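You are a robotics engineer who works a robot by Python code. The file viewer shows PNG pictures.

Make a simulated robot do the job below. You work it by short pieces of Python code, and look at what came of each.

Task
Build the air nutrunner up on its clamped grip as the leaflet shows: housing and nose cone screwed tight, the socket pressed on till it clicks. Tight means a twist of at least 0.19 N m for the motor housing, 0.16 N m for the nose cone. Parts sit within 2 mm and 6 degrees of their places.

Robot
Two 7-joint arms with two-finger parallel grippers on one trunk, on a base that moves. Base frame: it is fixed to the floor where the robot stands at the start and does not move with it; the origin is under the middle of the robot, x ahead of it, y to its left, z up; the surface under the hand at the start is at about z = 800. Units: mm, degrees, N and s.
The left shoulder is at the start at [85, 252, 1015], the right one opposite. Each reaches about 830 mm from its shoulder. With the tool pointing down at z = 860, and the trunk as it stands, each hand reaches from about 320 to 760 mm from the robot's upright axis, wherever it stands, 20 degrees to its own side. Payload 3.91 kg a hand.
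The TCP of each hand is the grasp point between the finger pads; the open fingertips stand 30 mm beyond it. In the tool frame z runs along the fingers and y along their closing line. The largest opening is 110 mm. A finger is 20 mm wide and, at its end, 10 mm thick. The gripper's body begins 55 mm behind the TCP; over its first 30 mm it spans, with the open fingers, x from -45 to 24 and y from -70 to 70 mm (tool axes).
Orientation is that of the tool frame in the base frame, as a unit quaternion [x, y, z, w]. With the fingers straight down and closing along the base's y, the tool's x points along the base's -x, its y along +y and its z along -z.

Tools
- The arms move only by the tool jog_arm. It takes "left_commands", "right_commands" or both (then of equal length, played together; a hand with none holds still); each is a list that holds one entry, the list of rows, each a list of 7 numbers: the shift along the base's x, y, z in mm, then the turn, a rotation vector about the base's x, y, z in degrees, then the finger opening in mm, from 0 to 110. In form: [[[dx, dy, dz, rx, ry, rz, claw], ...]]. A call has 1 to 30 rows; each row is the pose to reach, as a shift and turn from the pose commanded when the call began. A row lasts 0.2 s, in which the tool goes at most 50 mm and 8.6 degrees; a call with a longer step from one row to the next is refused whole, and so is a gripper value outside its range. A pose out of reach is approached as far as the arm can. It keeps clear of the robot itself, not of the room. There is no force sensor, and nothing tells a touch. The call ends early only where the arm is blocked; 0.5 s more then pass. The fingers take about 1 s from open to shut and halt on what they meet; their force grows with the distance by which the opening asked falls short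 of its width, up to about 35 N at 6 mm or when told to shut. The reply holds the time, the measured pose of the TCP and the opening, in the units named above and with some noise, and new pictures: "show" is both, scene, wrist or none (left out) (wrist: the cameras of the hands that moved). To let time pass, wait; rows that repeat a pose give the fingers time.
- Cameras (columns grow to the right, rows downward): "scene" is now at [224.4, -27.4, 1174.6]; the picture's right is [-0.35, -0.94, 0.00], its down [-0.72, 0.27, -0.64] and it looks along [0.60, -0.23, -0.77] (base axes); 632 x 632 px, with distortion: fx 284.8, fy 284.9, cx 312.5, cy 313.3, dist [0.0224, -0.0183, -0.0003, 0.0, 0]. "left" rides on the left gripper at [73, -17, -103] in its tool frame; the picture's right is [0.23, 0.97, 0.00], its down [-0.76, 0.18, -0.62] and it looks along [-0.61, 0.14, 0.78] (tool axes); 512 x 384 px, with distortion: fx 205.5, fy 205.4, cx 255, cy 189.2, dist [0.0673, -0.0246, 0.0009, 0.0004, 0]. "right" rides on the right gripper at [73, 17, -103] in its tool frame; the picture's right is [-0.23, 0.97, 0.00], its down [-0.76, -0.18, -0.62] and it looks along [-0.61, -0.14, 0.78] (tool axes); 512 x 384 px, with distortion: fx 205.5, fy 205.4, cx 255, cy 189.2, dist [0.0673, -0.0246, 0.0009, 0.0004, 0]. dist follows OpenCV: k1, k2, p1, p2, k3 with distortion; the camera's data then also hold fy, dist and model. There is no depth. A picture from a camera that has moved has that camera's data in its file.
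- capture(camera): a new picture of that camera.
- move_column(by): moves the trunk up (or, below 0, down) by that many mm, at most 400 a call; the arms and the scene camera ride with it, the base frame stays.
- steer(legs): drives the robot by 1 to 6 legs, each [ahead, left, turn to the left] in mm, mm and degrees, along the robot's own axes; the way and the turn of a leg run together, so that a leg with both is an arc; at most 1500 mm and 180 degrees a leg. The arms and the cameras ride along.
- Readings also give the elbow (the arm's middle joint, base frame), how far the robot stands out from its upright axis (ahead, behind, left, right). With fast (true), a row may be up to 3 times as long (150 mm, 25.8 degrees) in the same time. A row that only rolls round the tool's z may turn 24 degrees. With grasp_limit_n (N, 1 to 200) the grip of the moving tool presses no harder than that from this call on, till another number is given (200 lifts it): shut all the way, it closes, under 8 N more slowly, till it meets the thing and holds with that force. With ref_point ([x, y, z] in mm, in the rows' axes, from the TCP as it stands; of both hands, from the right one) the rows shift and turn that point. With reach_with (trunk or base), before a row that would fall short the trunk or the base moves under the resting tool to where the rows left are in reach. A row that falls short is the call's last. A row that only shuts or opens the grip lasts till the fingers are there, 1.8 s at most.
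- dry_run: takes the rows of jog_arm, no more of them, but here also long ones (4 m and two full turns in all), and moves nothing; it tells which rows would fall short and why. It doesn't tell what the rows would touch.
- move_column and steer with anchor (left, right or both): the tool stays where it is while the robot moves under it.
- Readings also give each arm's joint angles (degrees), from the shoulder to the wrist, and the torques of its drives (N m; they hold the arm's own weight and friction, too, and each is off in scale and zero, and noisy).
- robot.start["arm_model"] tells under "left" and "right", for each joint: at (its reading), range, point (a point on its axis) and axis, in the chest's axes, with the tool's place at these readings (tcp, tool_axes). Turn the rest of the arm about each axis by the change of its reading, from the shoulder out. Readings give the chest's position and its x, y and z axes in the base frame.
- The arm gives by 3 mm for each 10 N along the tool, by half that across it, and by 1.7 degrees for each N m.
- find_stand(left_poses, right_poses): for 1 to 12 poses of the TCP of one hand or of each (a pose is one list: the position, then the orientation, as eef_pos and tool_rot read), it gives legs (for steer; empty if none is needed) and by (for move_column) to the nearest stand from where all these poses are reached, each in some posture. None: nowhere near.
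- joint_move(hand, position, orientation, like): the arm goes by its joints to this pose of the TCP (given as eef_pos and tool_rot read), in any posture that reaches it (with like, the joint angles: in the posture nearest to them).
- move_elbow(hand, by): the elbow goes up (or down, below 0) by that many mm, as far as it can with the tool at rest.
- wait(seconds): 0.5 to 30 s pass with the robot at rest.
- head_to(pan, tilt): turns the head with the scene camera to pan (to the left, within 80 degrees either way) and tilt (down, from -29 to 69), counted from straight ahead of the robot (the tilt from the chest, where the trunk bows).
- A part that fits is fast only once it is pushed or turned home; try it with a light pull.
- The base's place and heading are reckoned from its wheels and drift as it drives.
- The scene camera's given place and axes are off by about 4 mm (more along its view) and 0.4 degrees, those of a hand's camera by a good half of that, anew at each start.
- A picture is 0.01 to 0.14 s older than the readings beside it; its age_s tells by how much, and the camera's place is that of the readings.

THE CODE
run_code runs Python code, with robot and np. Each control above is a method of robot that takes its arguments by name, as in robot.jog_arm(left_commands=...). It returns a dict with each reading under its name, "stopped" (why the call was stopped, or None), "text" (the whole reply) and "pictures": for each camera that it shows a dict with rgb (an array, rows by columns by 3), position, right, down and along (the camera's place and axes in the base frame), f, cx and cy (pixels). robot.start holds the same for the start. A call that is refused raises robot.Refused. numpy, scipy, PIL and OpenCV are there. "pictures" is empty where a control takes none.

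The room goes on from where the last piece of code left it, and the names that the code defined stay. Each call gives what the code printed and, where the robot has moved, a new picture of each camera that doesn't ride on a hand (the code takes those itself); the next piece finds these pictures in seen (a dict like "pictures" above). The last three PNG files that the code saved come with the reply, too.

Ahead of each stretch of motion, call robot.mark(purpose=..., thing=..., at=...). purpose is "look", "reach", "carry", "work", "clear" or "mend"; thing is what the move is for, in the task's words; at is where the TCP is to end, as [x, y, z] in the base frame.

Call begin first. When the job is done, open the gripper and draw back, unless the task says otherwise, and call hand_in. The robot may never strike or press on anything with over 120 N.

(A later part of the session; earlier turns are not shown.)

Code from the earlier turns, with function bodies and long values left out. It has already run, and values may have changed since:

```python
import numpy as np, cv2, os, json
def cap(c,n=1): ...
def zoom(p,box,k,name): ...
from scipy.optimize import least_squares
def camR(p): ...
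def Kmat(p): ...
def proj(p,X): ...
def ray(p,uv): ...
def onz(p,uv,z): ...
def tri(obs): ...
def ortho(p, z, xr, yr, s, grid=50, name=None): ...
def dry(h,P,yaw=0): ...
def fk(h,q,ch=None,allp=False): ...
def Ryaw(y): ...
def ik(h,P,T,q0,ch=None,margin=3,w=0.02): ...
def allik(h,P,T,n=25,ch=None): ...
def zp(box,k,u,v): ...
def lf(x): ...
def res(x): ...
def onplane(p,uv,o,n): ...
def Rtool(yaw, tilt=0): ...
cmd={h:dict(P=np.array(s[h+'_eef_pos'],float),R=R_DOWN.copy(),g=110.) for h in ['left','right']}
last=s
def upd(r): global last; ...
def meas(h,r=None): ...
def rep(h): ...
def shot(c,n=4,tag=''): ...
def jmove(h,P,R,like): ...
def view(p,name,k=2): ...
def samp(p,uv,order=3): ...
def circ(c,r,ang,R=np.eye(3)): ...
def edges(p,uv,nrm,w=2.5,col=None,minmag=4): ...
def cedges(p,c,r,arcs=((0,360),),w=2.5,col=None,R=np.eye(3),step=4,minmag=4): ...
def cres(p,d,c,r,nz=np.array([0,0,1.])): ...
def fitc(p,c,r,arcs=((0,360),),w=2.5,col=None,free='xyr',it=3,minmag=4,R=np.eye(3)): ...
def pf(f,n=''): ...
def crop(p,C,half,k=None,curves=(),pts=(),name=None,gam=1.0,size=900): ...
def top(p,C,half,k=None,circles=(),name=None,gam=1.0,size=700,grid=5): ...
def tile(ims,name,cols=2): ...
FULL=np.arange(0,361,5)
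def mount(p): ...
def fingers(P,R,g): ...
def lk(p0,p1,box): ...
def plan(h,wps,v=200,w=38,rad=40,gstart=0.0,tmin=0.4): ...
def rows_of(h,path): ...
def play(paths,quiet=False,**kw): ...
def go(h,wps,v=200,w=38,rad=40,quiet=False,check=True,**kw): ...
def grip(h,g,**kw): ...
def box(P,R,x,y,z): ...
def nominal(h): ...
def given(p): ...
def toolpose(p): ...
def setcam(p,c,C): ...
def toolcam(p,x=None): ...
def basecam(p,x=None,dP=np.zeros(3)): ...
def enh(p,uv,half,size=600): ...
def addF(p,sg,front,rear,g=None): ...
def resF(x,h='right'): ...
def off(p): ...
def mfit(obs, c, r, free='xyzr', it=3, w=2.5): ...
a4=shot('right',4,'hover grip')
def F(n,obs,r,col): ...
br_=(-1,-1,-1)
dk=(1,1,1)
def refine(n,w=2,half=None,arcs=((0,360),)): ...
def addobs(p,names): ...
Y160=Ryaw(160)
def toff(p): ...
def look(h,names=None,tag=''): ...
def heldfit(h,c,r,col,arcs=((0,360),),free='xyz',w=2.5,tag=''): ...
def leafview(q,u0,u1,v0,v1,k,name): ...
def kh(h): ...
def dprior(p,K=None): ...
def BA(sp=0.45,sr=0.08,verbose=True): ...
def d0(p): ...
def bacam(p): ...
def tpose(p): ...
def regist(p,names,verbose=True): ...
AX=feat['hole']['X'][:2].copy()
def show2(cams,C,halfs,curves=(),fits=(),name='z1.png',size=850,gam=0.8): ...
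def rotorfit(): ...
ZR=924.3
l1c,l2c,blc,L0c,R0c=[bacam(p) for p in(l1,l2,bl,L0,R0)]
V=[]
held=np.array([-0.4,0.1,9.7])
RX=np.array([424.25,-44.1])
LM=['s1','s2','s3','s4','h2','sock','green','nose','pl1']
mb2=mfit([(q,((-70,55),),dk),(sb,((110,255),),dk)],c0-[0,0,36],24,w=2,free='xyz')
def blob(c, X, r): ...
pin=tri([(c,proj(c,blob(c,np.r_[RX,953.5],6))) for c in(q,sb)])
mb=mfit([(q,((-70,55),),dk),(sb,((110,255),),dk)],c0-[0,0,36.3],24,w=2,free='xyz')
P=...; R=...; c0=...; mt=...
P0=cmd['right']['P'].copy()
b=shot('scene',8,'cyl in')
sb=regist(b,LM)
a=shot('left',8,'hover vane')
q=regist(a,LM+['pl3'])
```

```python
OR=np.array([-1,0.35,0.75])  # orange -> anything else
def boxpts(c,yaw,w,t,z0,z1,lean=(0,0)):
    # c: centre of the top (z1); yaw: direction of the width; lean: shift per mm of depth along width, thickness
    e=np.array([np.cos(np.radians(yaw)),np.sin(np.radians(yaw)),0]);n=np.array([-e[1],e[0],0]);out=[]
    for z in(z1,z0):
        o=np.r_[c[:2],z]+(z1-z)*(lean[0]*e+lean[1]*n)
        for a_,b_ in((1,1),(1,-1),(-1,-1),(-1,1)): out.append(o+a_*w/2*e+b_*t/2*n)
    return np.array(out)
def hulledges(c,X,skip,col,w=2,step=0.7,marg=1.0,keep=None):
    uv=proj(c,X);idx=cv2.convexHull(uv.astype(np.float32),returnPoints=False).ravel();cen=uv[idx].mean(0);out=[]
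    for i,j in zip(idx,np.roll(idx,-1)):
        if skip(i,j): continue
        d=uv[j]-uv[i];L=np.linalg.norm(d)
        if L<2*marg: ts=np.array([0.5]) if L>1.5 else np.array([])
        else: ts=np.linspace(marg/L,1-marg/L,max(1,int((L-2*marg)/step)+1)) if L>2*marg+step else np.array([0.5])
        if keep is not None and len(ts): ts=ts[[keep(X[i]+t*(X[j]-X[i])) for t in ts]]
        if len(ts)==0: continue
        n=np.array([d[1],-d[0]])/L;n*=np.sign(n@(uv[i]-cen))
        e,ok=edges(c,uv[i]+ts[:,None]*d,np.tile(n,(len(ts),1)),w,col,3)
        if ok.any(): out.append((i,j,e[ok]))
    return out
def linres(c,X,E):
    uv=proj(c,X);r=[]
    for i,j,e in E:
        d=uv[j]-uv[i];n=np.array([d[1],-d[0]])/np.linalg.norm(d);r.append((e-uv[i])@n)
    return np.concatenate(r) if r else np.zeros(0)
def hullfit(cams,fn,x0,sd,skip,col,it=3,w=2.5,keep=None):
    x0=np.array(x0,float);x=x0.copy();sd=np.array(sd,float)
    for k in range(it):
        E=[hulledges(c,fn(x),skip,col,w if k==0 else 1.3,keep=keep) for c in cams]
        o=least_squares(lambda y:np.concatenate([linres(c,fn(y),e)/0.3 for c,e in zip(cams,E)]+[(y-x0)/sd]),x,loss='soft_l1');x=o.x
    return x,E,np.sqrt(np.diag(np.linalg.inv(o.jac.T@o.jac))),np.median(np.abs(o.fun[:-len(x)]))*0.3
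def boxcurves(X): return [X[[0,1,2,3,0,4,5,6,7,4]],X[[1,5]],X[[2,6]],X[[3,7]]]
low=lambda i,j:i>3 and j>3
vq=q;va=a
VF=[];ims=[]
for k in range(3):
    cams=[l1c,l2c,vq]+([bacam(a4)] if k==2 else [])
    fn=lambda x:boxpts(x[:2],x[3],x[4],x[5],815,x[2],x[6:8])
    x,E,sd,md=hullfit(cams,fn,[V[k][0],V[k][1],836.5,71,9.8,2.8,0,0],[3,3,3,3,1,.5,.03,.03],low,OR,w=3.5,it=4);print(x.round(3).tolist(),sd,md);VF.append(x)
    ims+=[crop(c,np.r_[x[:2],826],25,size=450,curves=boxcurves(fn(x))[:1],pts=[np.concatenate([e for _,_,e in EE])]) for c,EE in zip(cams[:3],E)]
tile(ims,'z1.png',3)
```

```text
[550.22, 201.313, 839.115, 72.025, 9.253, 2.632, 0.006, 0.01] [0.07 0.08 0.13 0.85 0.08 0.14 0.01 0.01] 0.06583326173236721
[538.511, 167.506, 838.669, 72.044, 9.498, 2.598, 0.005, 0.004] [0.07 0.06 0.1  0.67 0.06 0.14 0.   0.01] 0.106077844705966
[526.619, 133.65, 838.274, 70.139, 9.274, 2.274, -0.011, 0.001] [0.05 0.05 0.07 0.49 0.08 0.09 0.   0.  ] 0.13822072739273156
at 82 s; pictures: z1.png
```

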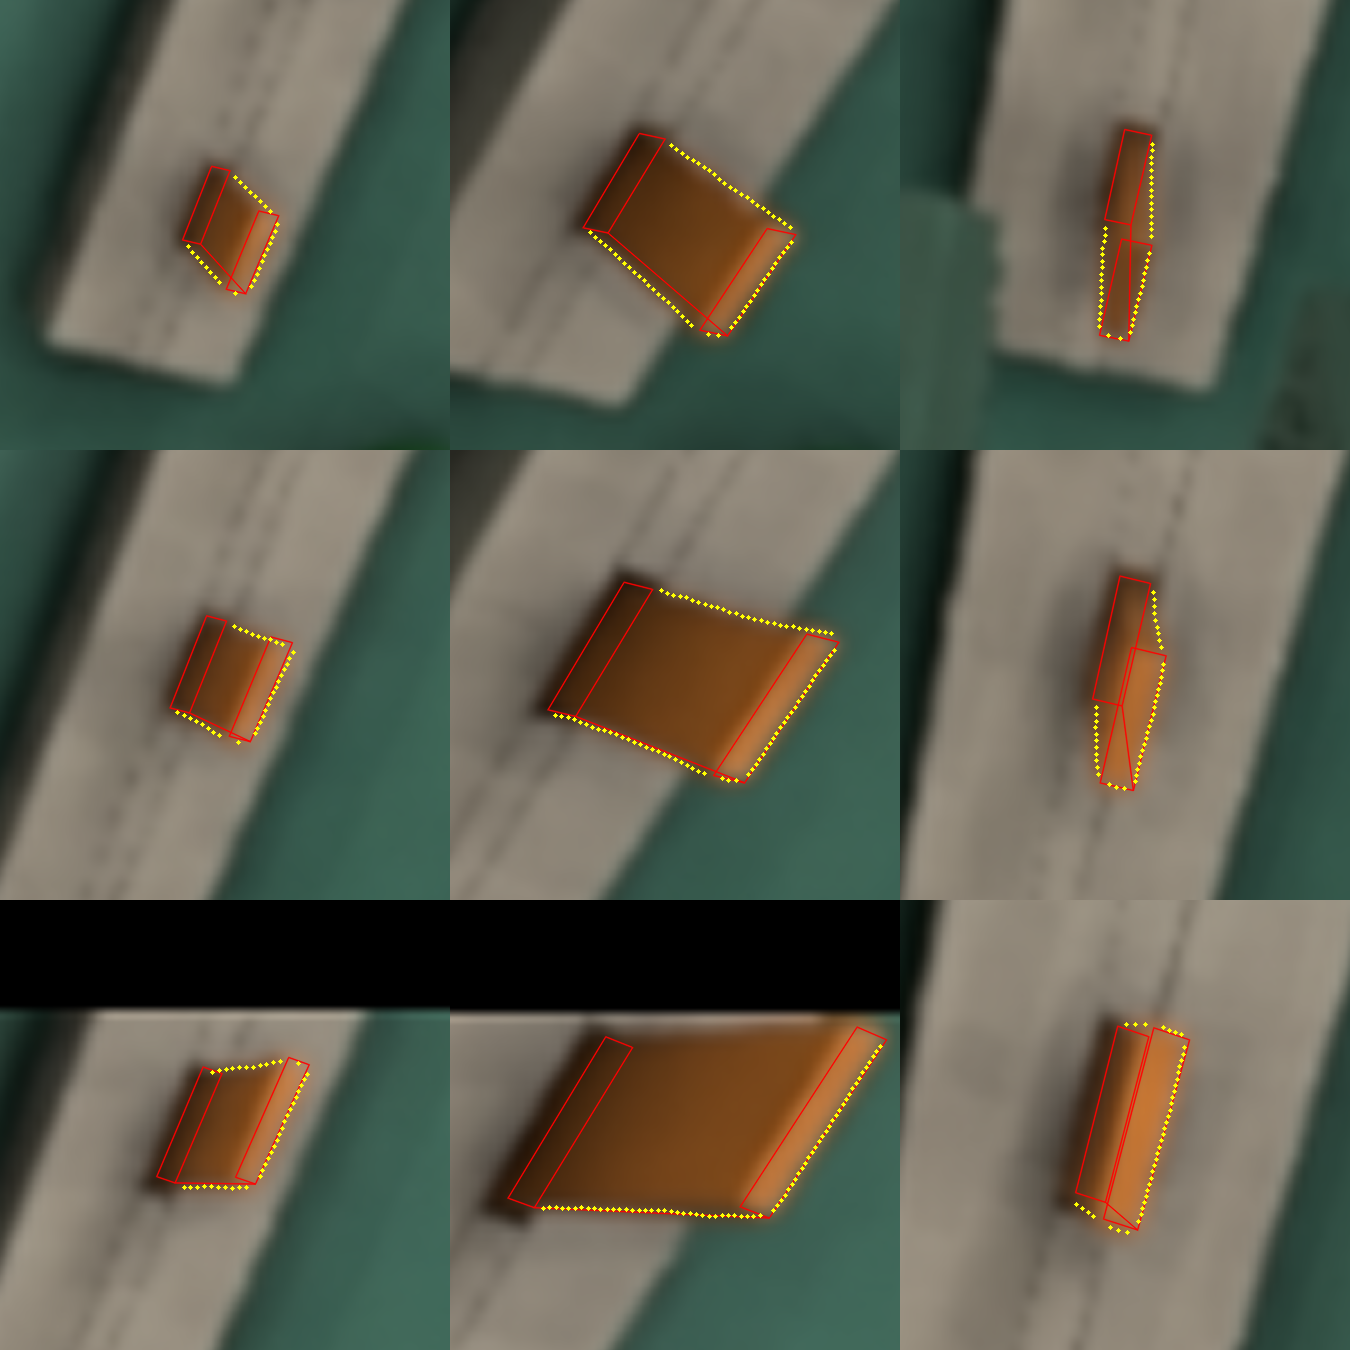

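```python
VP=[np.array([550.2,201.3,838.7]),np.array([538.45,167.45,838.7]),np.array([526.65,133.6,838.7]),np.array([514.85,99.75,838.7])]
Y71=Ryaw(71)
Pg=VP[0]+5.5*Y71[:,0]+[0,0,-10+30]-toff(va);print(toff(va))
robot.mark(purpose='reach',thing='first vane',at=Pg.round(1).tolist())
go('left',[(Pg+[0,0,13],Y71,14),(Pg,Y71,14)],v=60,quiet=True)
grip('left',0,grasp_limit_n=12)
p1=shot('left',6,'grip vane')
robot.mark(purpose='carry',thing='first vane',at=[418.7,-60.4,956])
go('left',[(Pg+[0,0,45],None)],v=50)
p2=shot('left',8,'lift vane');b=shot('scene',6);sb=regist(b,LM)
tile([crop(toolcam(p),np.array([-5,0,40.]),25,size=600,gam=0.8) for p in(p1,p2)]+[crop(sb,Pg+[0,0,5],22,size=600)],'z1.png',3)
```

```text
[-0.82 -1.12  0.18]
NOTE ["left joints allow a turn about the tool's z of: [120.0, -220.0]"]
NOTE ["left joints allow a turn about the tool's z of: [120.0, -220.0]"]
left t 84.3 pos [549.2 197.7 858.6] err [-0.03  0.48  0.08] rot err [ 0.32 -0.05  0.2 ] open 2.2 stopped None
   q [129.6, 39.4, -90.9, 97.1, -86.2, 91.8, -51.2] tau [17.43, -0.79, 9.26, -0.02, -0.05, 0.19, 0.04] chest [67.4, 0.1, 1027.1] [-3.2, 0.6, 0.3]
NOTE ["left joints allow a turn about the tool's z of: [120.0, -220.0]"]
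left t 86.0 pos [549.8 196.5 903.7] err [ 0.57 -0.72  0.18] rot err [0.09 0.07 0.04] open 2.2 stopped None
   q [133.3, 38.8, -88.3, 95.7, -82.9, 96.4, -51.5] tau [17.71, -0.45, 9.04, -0.83, 0.04, 0.21, 0.11] chest [67.5, 0.1, 1027.1] [-3.2, 0.6, 0.3]
regist scene [-0.05 -0.56 -0.1  -0.08 -0.   -0.04] {'s1': 0.04, 's2': 0.02, 's3': 0.1, 's4': 0.03, 'h2': 0.05, 'sock': 0.05, 'green': 0.06, 'pl1': 0.06}
at 86 s; pictures: scene, z1.png
```

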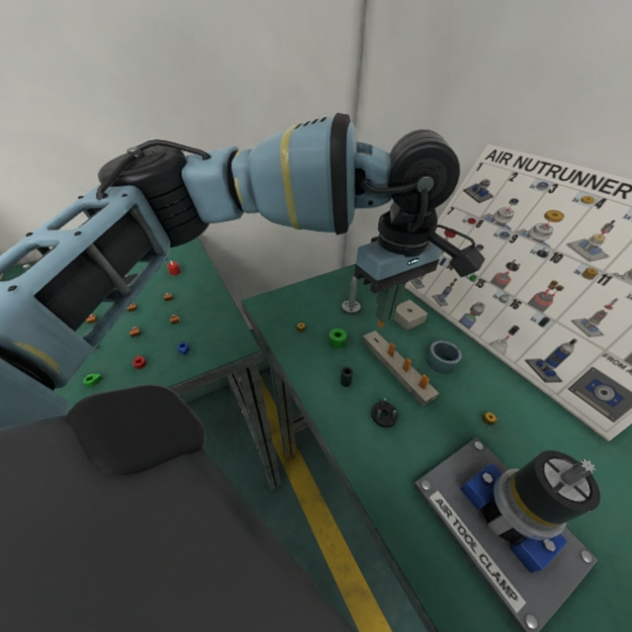

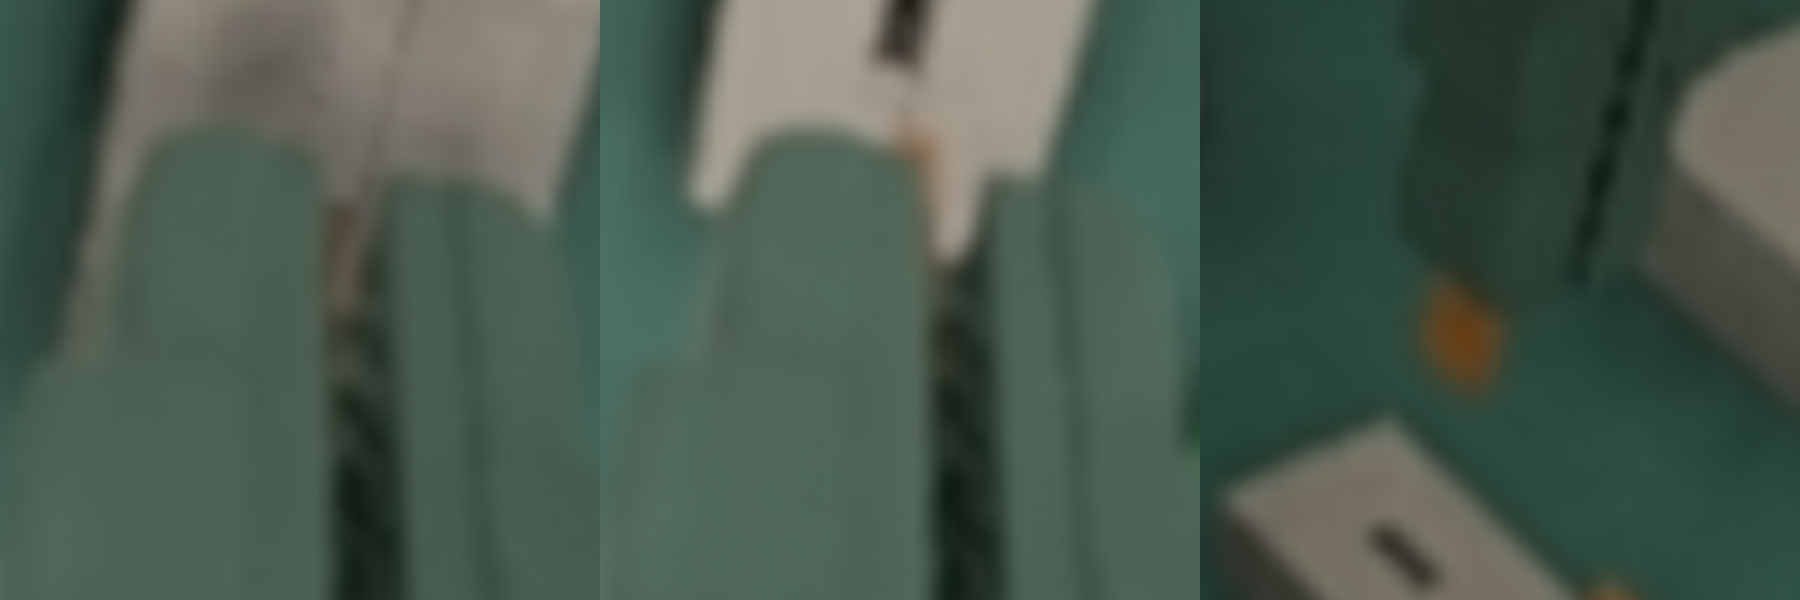

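```python
def slotfit(c,cen,az,z=None,rr=(8.5,15),hw=1.65):
    z=z or ZR;e=np.array([np.cos(np.radians(az)),np.sin(np.radians(az)),0]);n=np.array([-e[1],e[0],0]);o=np.r_[cen[:2],z];out=[]
    rs=np.arange(rr[0],rr[1],0.5)
    for sg in(-1,1):
        X=o+rs[:,None]*e+sg*hw*n;uv=proj(c,X);d=uv[-1]-uv[0];nn=np.array([d[1],-d[0]])/np.linalg.norm(d);nn*=np.sign(nn@(proj(c,X[0]+sg*n)-uv[0]))
        ee,ok=edges(c,uv,np.tile(nn,(len(uv),1)),1.6,dk,3)
        out.append(np.median((onz(c,ee[ok],z).reshape(-1,3)-o)@n) if ok.sum()>3 else np.nan)
    return np.mean(out),out[1]-out[0]
def rotorpose(c,cen,az,skip=(),arcs=None,z=None):
    z=z or ZR
    arcs=arcs or [(az+90*k+10,az+90*k+80) for k in range(4)]
    g=fitc(c,np.r_[cen[:2],z],16.5,arcs=arcs,col=br_,w=1.8,free='xyr')
    S=[slotfit(c,g['c'],az+90*k,z) if k not in skip else (np.nan,np.nan) for k in range(4)]
    print('rotor',g['c'],'r %.2f med %.2f n %d'%(g['r'],g['med'],g['n']),'slots(off,width)',np.round(S,2).tolist())
    return g['c'][:2],az+np.degrees(np.nanmean([s_[0] for s_ in S])/11.7)
RX,AZ=rotorpose(sb,RX,71.3,skip=(3,));print(RX,AZ)
def slotpos(k): 
    a_=np.radians(AZ+90*k);return np.r_[RX+11.7*np.array([np.cos(a_),np.sin(a_)]),ZR]
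YS=Ryaw(AZ);hv=np.array([-5.5,0,55.])
Ph=slotpos(2)+[0,0,3]-YS@hv+[0.5,1.0,0.4];print(Ph)
P0=cmd['left']['P'].copy()
go('left',[(P0+[-25,-45,85],None),(Ph+[5,14,42],YS),(Ph+[0,0,30],YS),(Ph,YS)],v=170,rad=20)
a,q,b,sb=look('left')
P,R=tpose(a);print('vane foot',P+R@hv,'slot',slotpos(2),toff(a))
tile([crop(q,np.r_[RX,935],45,size=850),crop(sb,slotpos(2)+[0,0,8],40,size=850)],'z1.png')
```

```text
rotor [424.28 -43.99 924.3 ] r 16.59 med 0.06 n 68 slots(off,width) [[-0.02, 3.11], [-0.11, 3.49], [-0.08, 3.32], [nan, nan]]
[424.28 -43.99] 70.94352135568012
[419.16 -59.25 982.7 ]
NOTE ["left joints allow a turn about the tool's z of: [150.0, -200.0]"]
left t 89.1 pos [419.3 -59.  983.9] err [0.14 0.25 1.2 ] rot err [0.25 0.04 0.25] open 2.2 stopped None
   q [144.1, 3.8, -83.5, 93.1, -70.3, 96.6, -17.3] tau [15.53, 2.26, 8.48, -2.04, -0.07, 0.05, 0.01] chest [67.4, 0.1, 1027.4] [-3.2, 0.6, 0.3]
regist left [-0.38  0.11 -0.79 -0.    0.03 -0.05] {'s1': 0.02, 's2': 0.22, 's4': 0.37, 'h2': 0.1, 'pl1': 0.06}
regist scene [-0.07 -0.47 -0.05 -0.09 -0.   -0.03] {'s1': 0.06, 's2': 0.06, 's3': 0.13, 's4': 0.06, 'h2': 0.03, 'sock': 0.05, 'green': 0.11, 'pl1': 0.09}
vane foot [420.31 -54.3  927.47] slot [420.46 -55.05 924.3 ] [-0.56 -0.52 -0.25]
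at 89 s; pictures: scene, z1.png
```

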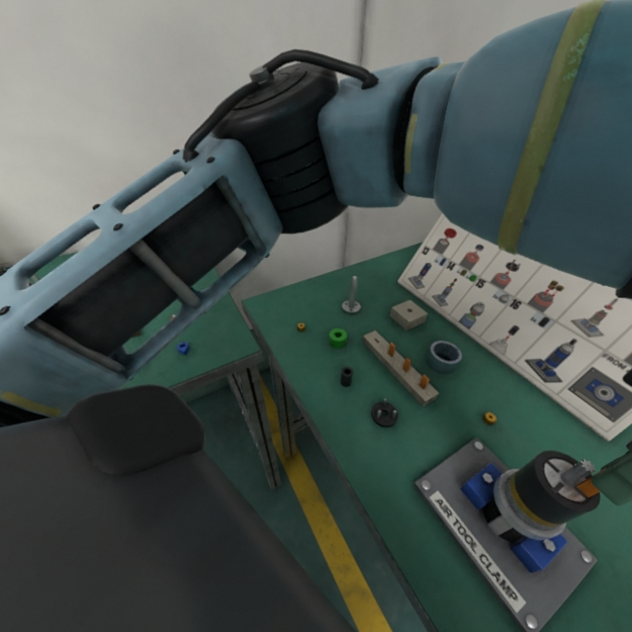

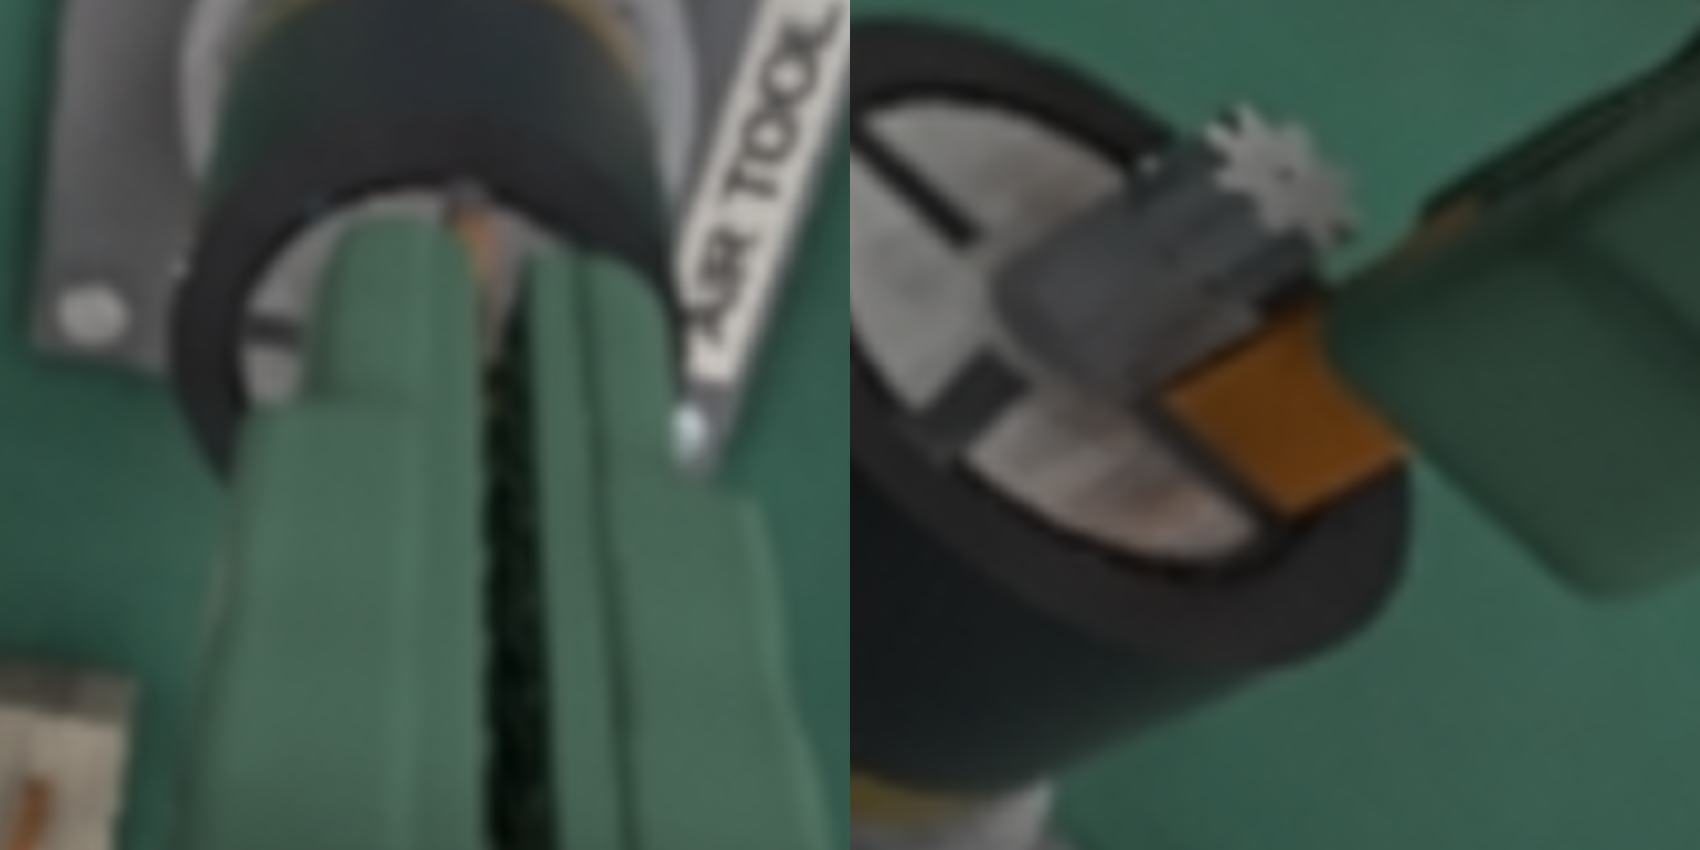

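```python
def vanefit(k,zmax=12,cams=None,show=True,name='z1.png'):
    az=AZ+90*k;e=np.array([np.cos(np.radians(az)),np.sin(np.radians(az)),0]);n=np.array([-e[1],e[0],0])
    P,R=tpose(a);f0=P+R@hv;s0=slotpos(k);d=f0-s0
    def fn(x):
        foot=s0+x[0]*e+x[1]*n+[0,0,x[2]]
        return boxpts((foot-20*x[3]*e)[:2],az,9.4,2.5,foot[2],foot[2]+20,(x[3],0))
    cams=cams or [sb]
    x,E,sd,md=hullfit(cams,fn,[d@e,d@n,d[2],0],[1.5,0.1,2,0.015],lambda i,j:i<4 and j<4,OR,keep=lambda X:ZR+0.5<X[2]<f0[2]+zmax)
    print('hand says radial %.2f tang %.2f up %.2f | fit'%(d@e,d@n,d[2]),x.round(3).tolist(),'sd',sd,'med %.2f'%md)
    if show:
        sl=np.array([s0+a_*5.3*e+b_*1.65*n for a_,b_ in((1,1),(1,-1),(-1,-1),(-1,1),(1,1))])
        tile([crop(c,s0+[0,0,6],32,size=800,gam=0.75,curves=[boxcurves(fn(x))[0],sl,circ(np.r_[RX,ZR],16.5,FULL)],pts=[np.concatenate([ee for _,_,ee in E[0]])] if c is cams[0] and E[0] else []) for c in(q,sb)],name)
    return x,e,n
rotorpose(sb,RX,AZ,skip=(2,3),arcs=[(AZ+10,AZ+80),(AZ+100,AZ+170),(AZ-60,AZ-10)])
g=fitc(q,np.r_[RX,ZR],16.55,arcs=[(AZ+195,AZ+255),(AZ+280,AZ+300),(AZ+140,AZ+165)],col=br_,w=1.8,free='xy',minmag=3);pf(g,'rotor in hand cam')
x,e,n=vanefit(2)
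```

```text
rotor [424.33 -43.98 924.3 ] r 16.59 med 0.07 n 49 slots(off,width) [[0.08, 3.17], [-0.04, 3.52], [nan, nan], [nan, nan]]
rotor in hand cam c [424.39 -44.31 924.3 ] r 16.55 rms 0.28 med 0.06 n 27
hand says radial -0.66 tang -0.38 up 3.17 | fit [-0.069, -0.395, 3.494, 0.002] sd [0.07 0.1  0.14 0.01] med 0.10
at 89 s; pictures: z1.png
```

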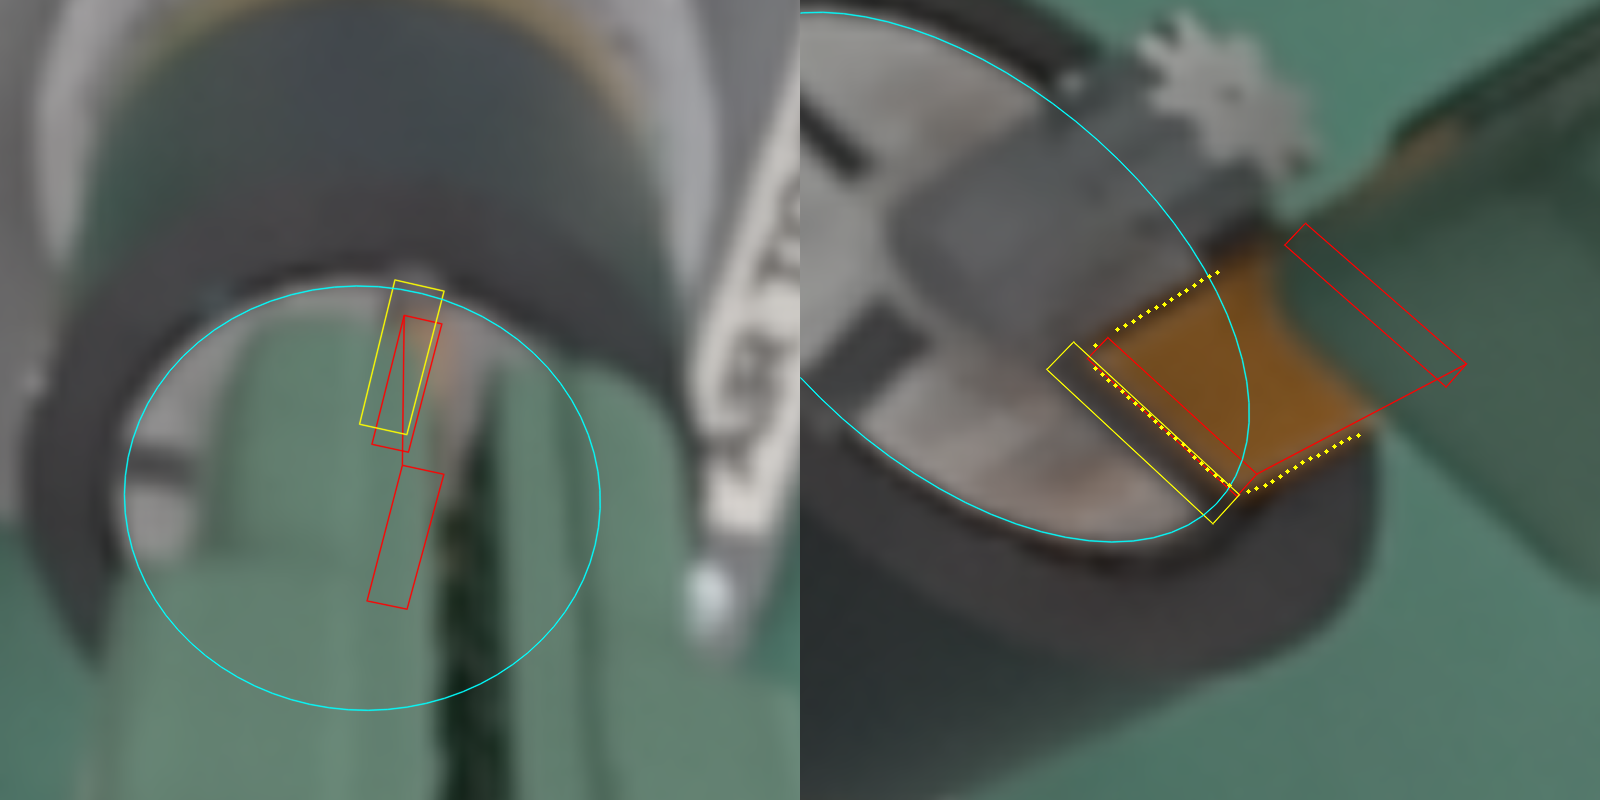

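```python
def vane_y(p,x=-4.9,zb=54.7):
    c=toolcam(p);zs=np.arange(zb-11,zb-1.5,0.5);X=np.c_[np.full_like(zs,x+4.7),np.full_like(zs,1.25),zs]
    uv=proj(c,X);ee,ok=edges(c,uv,np.tile([1.,0],(len(uv),1)),2.5,OR,2)
    mmpp=1/(proj(c,X[0]+[0,1,0])-uv[0])[0]
    return ((ee-uv)[ok,0]*mmpp).round(2)
print(vane_y(p2));print(vane_y(a))
def prof(p,z,x=-0.2):
    c=toolcam(p);ys=np.arange(-4,5.1,0.5);S=samp(c,proj(c,np.c_[np.full_like(ys,x),ys,np.full_like(ys,z)]));return np.c_[ys,S,S[:,0]-S[:,2]].round(0).T
print(prof(p2,52.5));print(prof(p2,48))
tile([crop(toolcam(p),np.array([-2,0,48.]),12,size=600,curves=boxcurves(boxpts([-4.9,0],0,9.4,2.5,54.7,20))+fingers(np.zeros(3),np.eye(3),4.0)) for p in(p2,a)],'z1.png')
```

```text
[1.49 1.47 1.41 1.34 1.28 1.23 1.19 1.15 1.09 1.02 0.96 0.9  0.84 0.78 0.72 0.65 0.59 0.54 0.49]
[1.19 1.12 1.07 1.05 1.04 1.04 1.04 1.04 1.03 1.01 0.98 0.95 0.92 0.89 0.85 0.8  0.76 0.71 0.66]
[[ -4.  -4.  -3.  -2.  -2.  -2.  -1.  -0.   0.   0.   1.   2.   2.   2.   3.   4.   4.   4.   5.]
 [112. 117. 121. 121. 118. 113. 111. 112. 116. 121. 129. 138. 144. 147. 146. 143. 140. 136. 130.]
 [116. 120. 121. 119. 111. 102.  95.  93.  94.  97. 106. 117. 127. 134. 135. 135. 133. 130. 126.]
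 [103. 106. 107. 104.  94.  83.  75.  71.  71.  75.  84.  98. 109. 117. 120. 120. 119. 116. 112.]
 [ 10.  11.  14.  18.  23.  30.  36.  41.  45.  46.  44.  40.  35.  30.  26.  23.  21.  20.  18.]]
[[ -4.  -4.  -3.  -2.  -2.  -2.  -1.  -0.   0.   0.   1.   2.   2.   2.   3.   4.   4.   4.   5.]
 [ 62.  61.  60.  60.  62.  64.  66.  73.  85. 101. 118. 132. 141. 144. 141. 129. 109.  83.  64.]
 [ 84.  81.  80.  79.  79.  79.  78.  78.  82.  91. 103. 116. 127. 132. 132. 124. 107.  86.  72.]
 [ 70.  68.  66.  65.  65.  64.  62.  61.  64.  72.  84.  98. 109. 117. 118. 111.  95.  74.  60.]
 [ -8.  -7.  -6.  -5.  -3.  -0.   4.  12.  21.  30.  35.  35.  32.  27.  23.  19.  14.   9.   4.]]
at 89 s; pictures: z1.png
```

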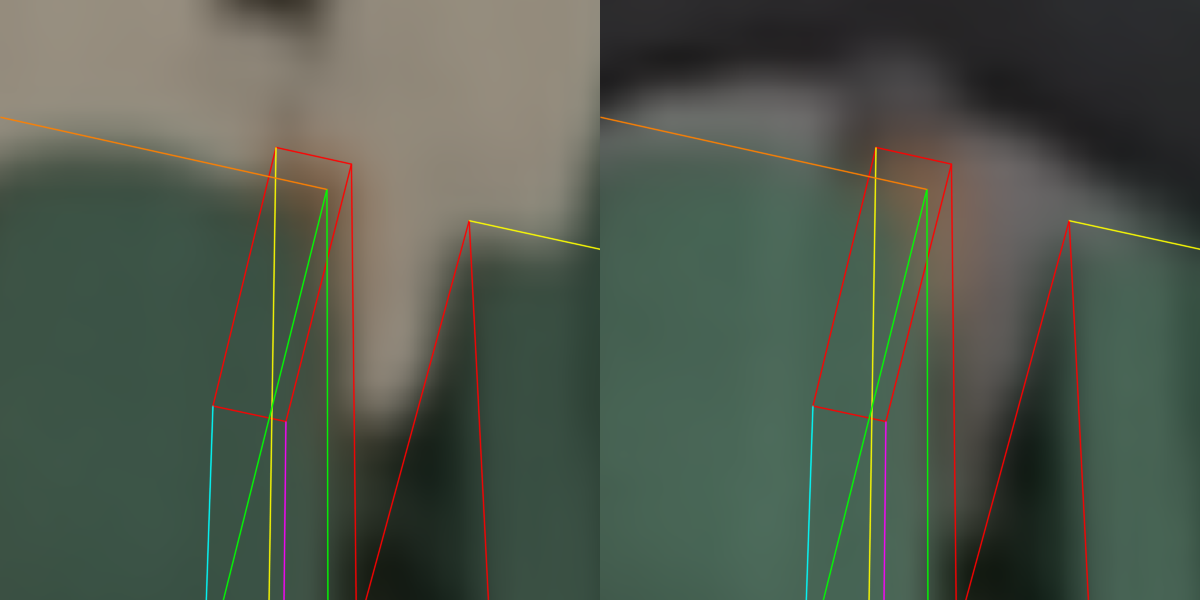

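```python
hv=np.array([-4.9,0.15,54.7])
P0=cmd['left']['P'].copy();dl=0.4*n
go('left',[(P0+dl+[0,0,-2],None),(P0+dl+[0,0,-6],None)],v=6,rad=0.5)
a,q,b,sb=look('left')
P,R=tpose(a);print(toff(a))
x,e,n=vanefit(2)
```

```text
NOTE ["left joints allow a turn about the tool's z of: [150.0, -200.0]"]
left t 90.9 pos [419.  -59.7 977.6] err [-0.54 -0.32  0.9 ] rot err [0.25 0.04 0.25] open 2.2 stopped None
   q [143.5, 4.0, -83.9, 93.7, -70.8, 96.0, -17.1] tau [15.98, 1.77, 8.6, -1.82, -0.04, 0.11, 0.04] chest [67.4, 0.1, 1027.4] [-3.2, 0.6, 0.3]
regist left [ 0.08  0.37 -1.   -0.01 -0.01 -0.01] {'s1': 0.22, 's2': 0.11, 's4': 0.26, 'h2': 0.15, 'pl1': 0.06}
regist scene [-0.1  -0.51 -0.08 -0.09  0.   -0.03] {'s1': 0.08, 's2': 0.04, 's3': 0.11, 's4': 0.04, 'h2': 0.01, 'sock': 0.03, 'green': 0.08, 'pl1': 0.13}
[-0.71 -0.12 -0.72]
hand says radial -0.24 tang -0.42 up -3.01 | fit [-0.261, -0.425, -3.034, -0.009] sd [0.12 0.1  2.   0.01] med 0.13
at 91 s; pictures: scene, z1.png
```

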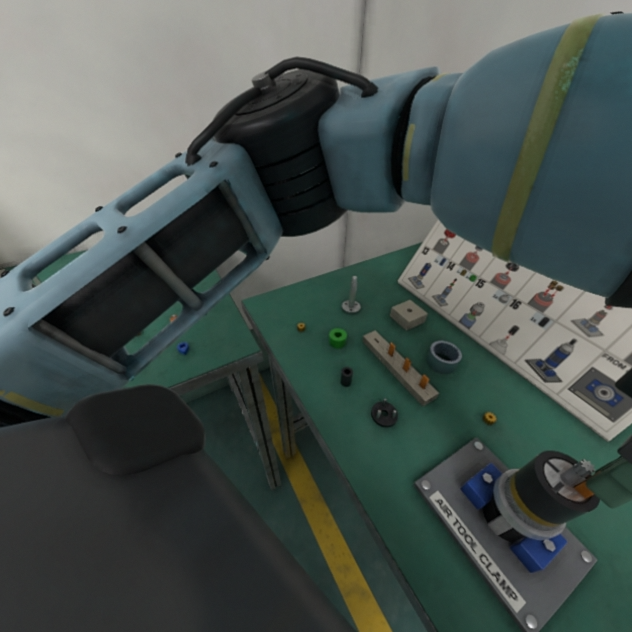

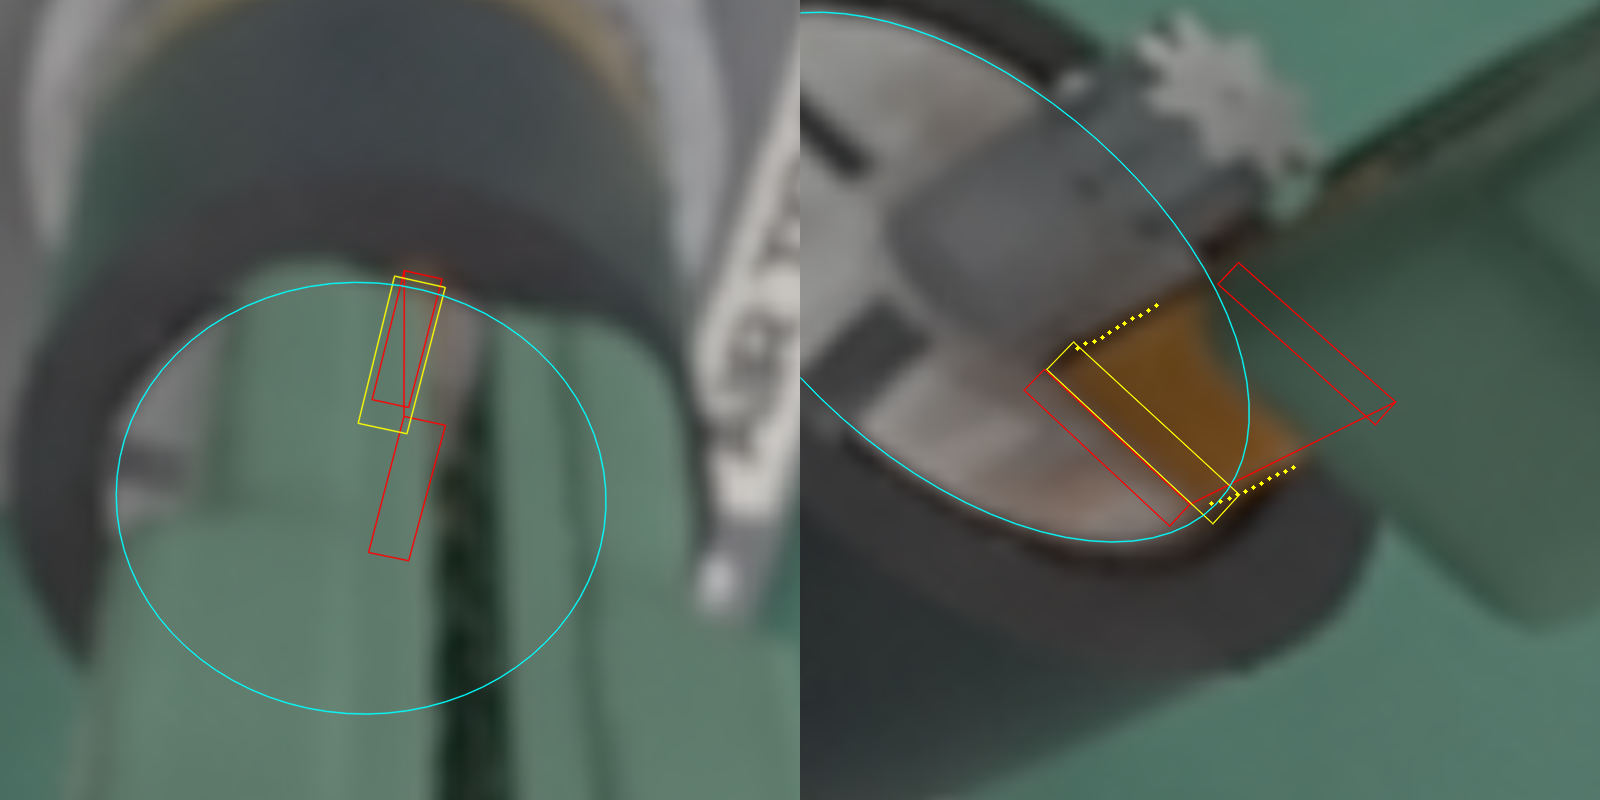

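```python
P0=cmd['left']['P'].copy()
go('left',[(P0+0.2*n+[0,0,-19.5],None)],v=25)
b=shot('scene',4);sb=regist(b,LM,False);i1=crop(sb,slotpos(2)+[0,0,6],36,size=700,gam=0.75)
robot.mark(purpose='clear',thing='first vane',at=[536.7,162,880])
P0=cmd['left']['P'].copy()
play({'left':[(P0,YS,12),(P0,YS,12)]+[(P,R,14) for P,R,g in plan('left',[(P0+[0,0,45],None),(VP[1]+5.5*Y71[:,0]+[-10,-20,90],Y71),(VP[1]+5.5*Y71[:,0]+[0.8,1.0,38],Y71)],v=200,rad=20)]})
b=shot('scene',8);sb=regist(b,LM,False)
tile([i1,top(sb,np.r_[AX,ZR],28,size=700)],'z1.png')
RX,AZ=rotorpose(sb,RX,AZ,skip=(2,3));print(RX,AZ)
```

```text
NOTE ["left joints allow a turn about the tool's z of: [150.0, -200.0]"]
left t 92.6 pos [418.8 -59.5 957.3] err [-0.93 -0.05  0.1 ] rot err [0.25 0.04 0.25] open 2.2 stopped None
   q [141.9, 4.1, -85.2, 95.2, -72.5, 94.5, -16.4] tau [15.42, 2.02, 8.73, -1.39, -0.05, 0.1, 0.12] chest [67.4, 0.1, 1027.4] [-3.2, 0.6, 0.3]
NOTE ["left joints allow a turn about the tool's z of: [120.0, -220.0]"]
left t 95.8 pos [535.3 162.6 875.5] err [-2.16 -0.65 -1.2 ] rot err [0.12 0.23 0.2 ] open 14.1 stopped None
   q [133.1, 35.7, -91.3, 98.6, -83.0, 92.5, -46.0] tau [17.83, -0.83, 9.14, -0.27, -0.11, 0.08, 0.14] chest [69.6, 1.2, 1023.2] [-3.2, 0.6, 0.3]
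rotor [424.37 -43.86 924.3 ] r 16.60 med 0.06 n 68 slots(off,width) [[0.05, 3.2], [-0.04, 3.53], [nan, nan], [nan, nan]]
[424.37 -43.86] 70.98057273782524
at 96 s; pictures: scene, z1.png
```

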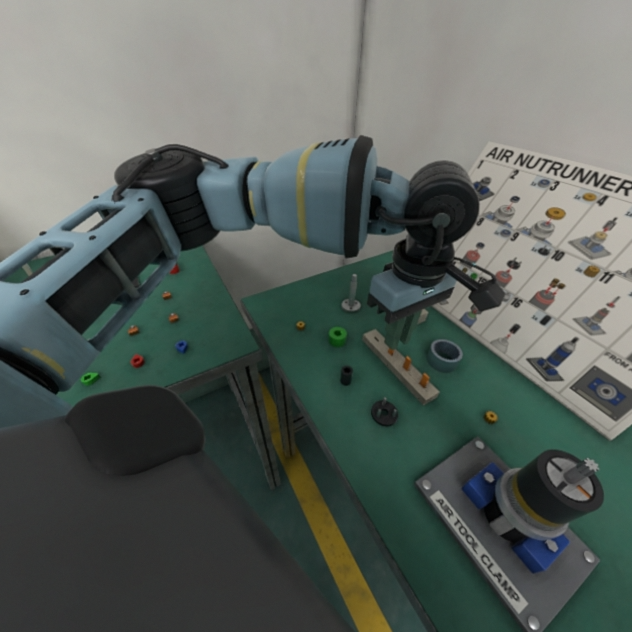

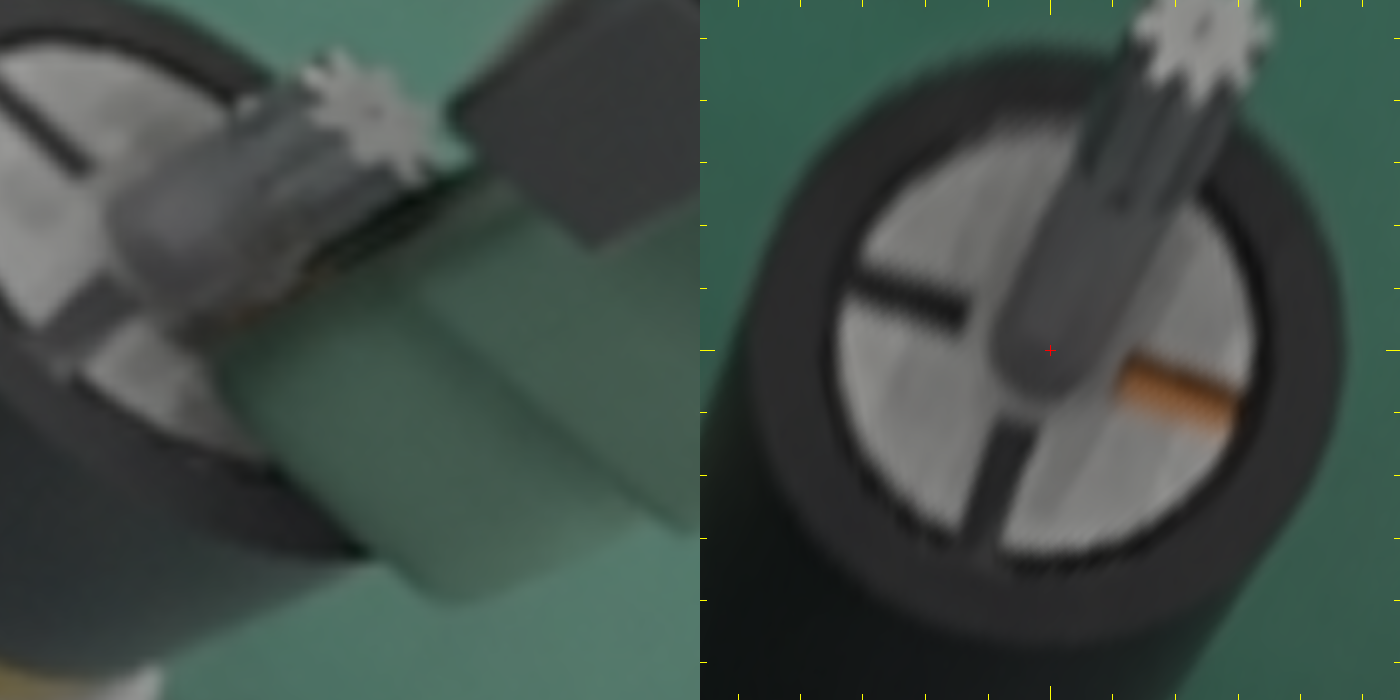

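```python
def vane_in_rack(k):
    global a,q
    a=shot('left',8,'hover vane');q=regist(a,LM+['pl3'])
    fn=lambda x:boxpts(x[:2],x[3],9.4,2.5,815,x[2])
    x,E,sd,md=hullfit([q],fn,[VP[k][0],VP[k][1],838.7,71],[1,1,0.2,0.5],low,OR,w=3,it=3,keep=lambda X:X[2]<840)
    print('vane',x,'vs',VP[k],sd,md,'toff',toff(a))
    return x,crop(q,np.r_[x[:2],826],25,size=500,curves=boxcurves(fn(x))[:1],pts=[np.concatenate([e for _,_,e in E[0]])])
def take_vane(k,offx):
    x,i1=vane_in_rack(k)
    C=np.r_[x[:2],838.7] if np.linalg.norm(x[:2]-VP[k][:2])<1.2 else VP[k]
    Pg=C-offx*Y71[:,0]+[0,0,20]-toff(a)
    go('left',[(Pg+[0,0,12],Y71,14),(Pg,Y71,14)],v=50,quiet=True)
    grip('left',0,grasp_limit_n=12,quiet=True);print('opening',last['left_opening'])
    return Pg,i1
robot.mark(purpose='reach',thing='second vane',at=(VP[1]-5.2*Y71[:,0]+[0,0,20]).round(1).tolist())
Pg,i1=take_vane(1,5.2)
robot.mark(purpose='carry',thing='second vane',at=(slotpos(0)-5.2*Y71[:,0]+[0,0,32]).round(1).tolist())
go('left',[(Pg+[0,0,45],None)],v=50)
def vane_held(offx):
    p2=shot('left',8,'lift vane');c=toolcam(p2)
    fn=lambda x:boxpts(x[:2],0,9.4,2.5,x[2],32)
    x,E,sd,md=hullfit([c],fn,[offx,0,54.7],[1,1,0.4],lambda i,j:i<4 and j<4,OR,w=2,keep=lambda X:X[2]>42);print('held',x,sd,md)
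    return x,crop(c,np.array([offx,0,46.]),18,size=500,curves=boxcurves(fn(x))[:1],pts=[np.concatenate([e for _,_,e in E[0]])])
hv,i2=vane_held(5.2)
tile([i1,i2],'z1.png')
```

```text
regist left [ 0.06  0.07  0.02  0.01 -0.   -0.01] {'sock': 0.01}
vane [538.67 167.32 838.72  69.97] vs [538.45 167.45 838.7 ] [0.05 0.2  0.2  0.53] 0.04882515702822926 toff [-1.37 -1.21 -0.1 ]
NOTE ["left joints allow a turn about the tool's z of: [120.0, -220.0]"]
NOTE ["left joints allow a turn about the tool's z of: [120.0, -220.0]"]
opening 2.0
NOTE ["left joints allow a turn about the tool's z of: [120.0, -220.0]"]
left t 99.8 pos [541.3 172.4 903.1] err [-0.43 -1.05 -0.7 ] rot err [0.09 0.07 0.2 ] open 2.0 stopped None
   q [134.9, 36.4, -89.3, 96.8, -81.4, 95.6, -47.9] tau [17.64, -1.29, 9.27, -0.8, 0.02, 0.2, 0.1] chest [69.7, 1.1, 1023.2] [-3.2, 0.6, 0.3]
held [ 5.74  0.17 54.77] [0.21 0.07 0.4 ] 0.08375956149104193
at 100 s; pictures: scene, z1.png
```

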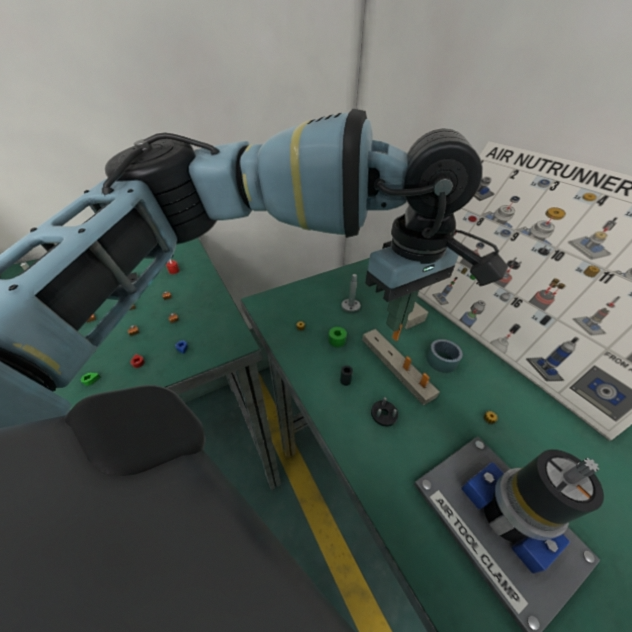

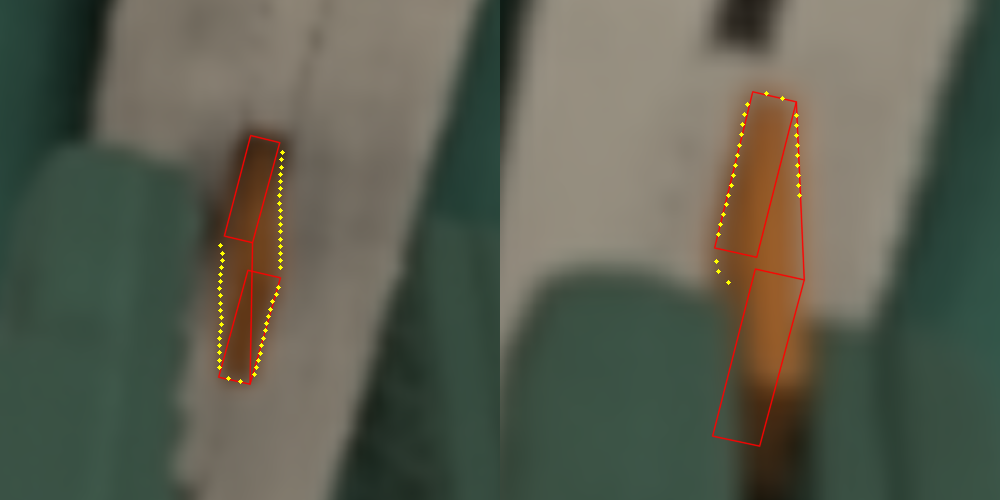

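```python
hv=np.array([5.6,0.15,54.75]);YS=Ryaw(AZ)
Ph=slotpos(0)+[0,0,3]-YS@hv+[0.7,0.5,0.3];print(Ph)
P0=cmd['left']['P'].copy()
go('left',[(P0+[-25,-45,70],None),(Ph+[5,14,26],YS),(Ph+[0,0,16],YS),(Ph,YS)],v=170,rad=20)
a,q,b,sb=look('left');print(toff(a))
g=fitc(q,np.r_[RX,ZR],16.55,arcs=[(AZ+195,AZ+255),(AZ+280,AZ+300),(AZ+100,AZ+165)],col=br_,w=1.8,free='xy',minmag=3);pf(g,'rotor in hand cam');print(RX)
x,e,n=vanefit(0,zmax=9)
```

```text
[430.85 -27.05 982.35]
NOTE ["left joints allow a turn about the tool's z of: [150.0, -200.0]"]
left t 102.4 pos [431.3 -27.6 982. ] err [ 0.45 -0.55 -0.35] rot err [0.09 0.07 0.21] open 2.0 stopped None
   q [145.1, 9.1, -84.5, 96.0, -69.3, 96.4, -19.9] tau [15.5, 1.93, 8.26, -1.79, -0.13, 0.03, 0.03] chest [67.8, -1.2, 1024.1] [-3.2, 0.6, 0.3]
regist left [ 0.18  0.45 -0.72  0.04 -0.05  0.11] {'s1': 0.16, 's3': 0.18, 's4': 0.43, 'h2': 0.17, 'pl1': 0.1}
regist scene [-0.05 -0.33 -0.02 -0.11  0.01 -0.05] {'s1': 0.11, 's2': 0.11, 's3': 0.08, 's4': 0.03, 'h2': 0.16, 'sock': 0.06, 'pl1': 0.1}
[-0.1  -0.88 -0.62]
rotor in hand cam c [424.38 -44.26 924.3 ] r 16.55 rms 0.27 med 0.06 n 37
[424.37 -43.86]
hand says radial -0.09 tang -0.62 up 2.68 | fit [0.034, -0.613, 2.463, -0.001] sd [0.07 0.1  0.14 0.01] med 0.05
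at 102 s; pictures: scene, z1.png
```

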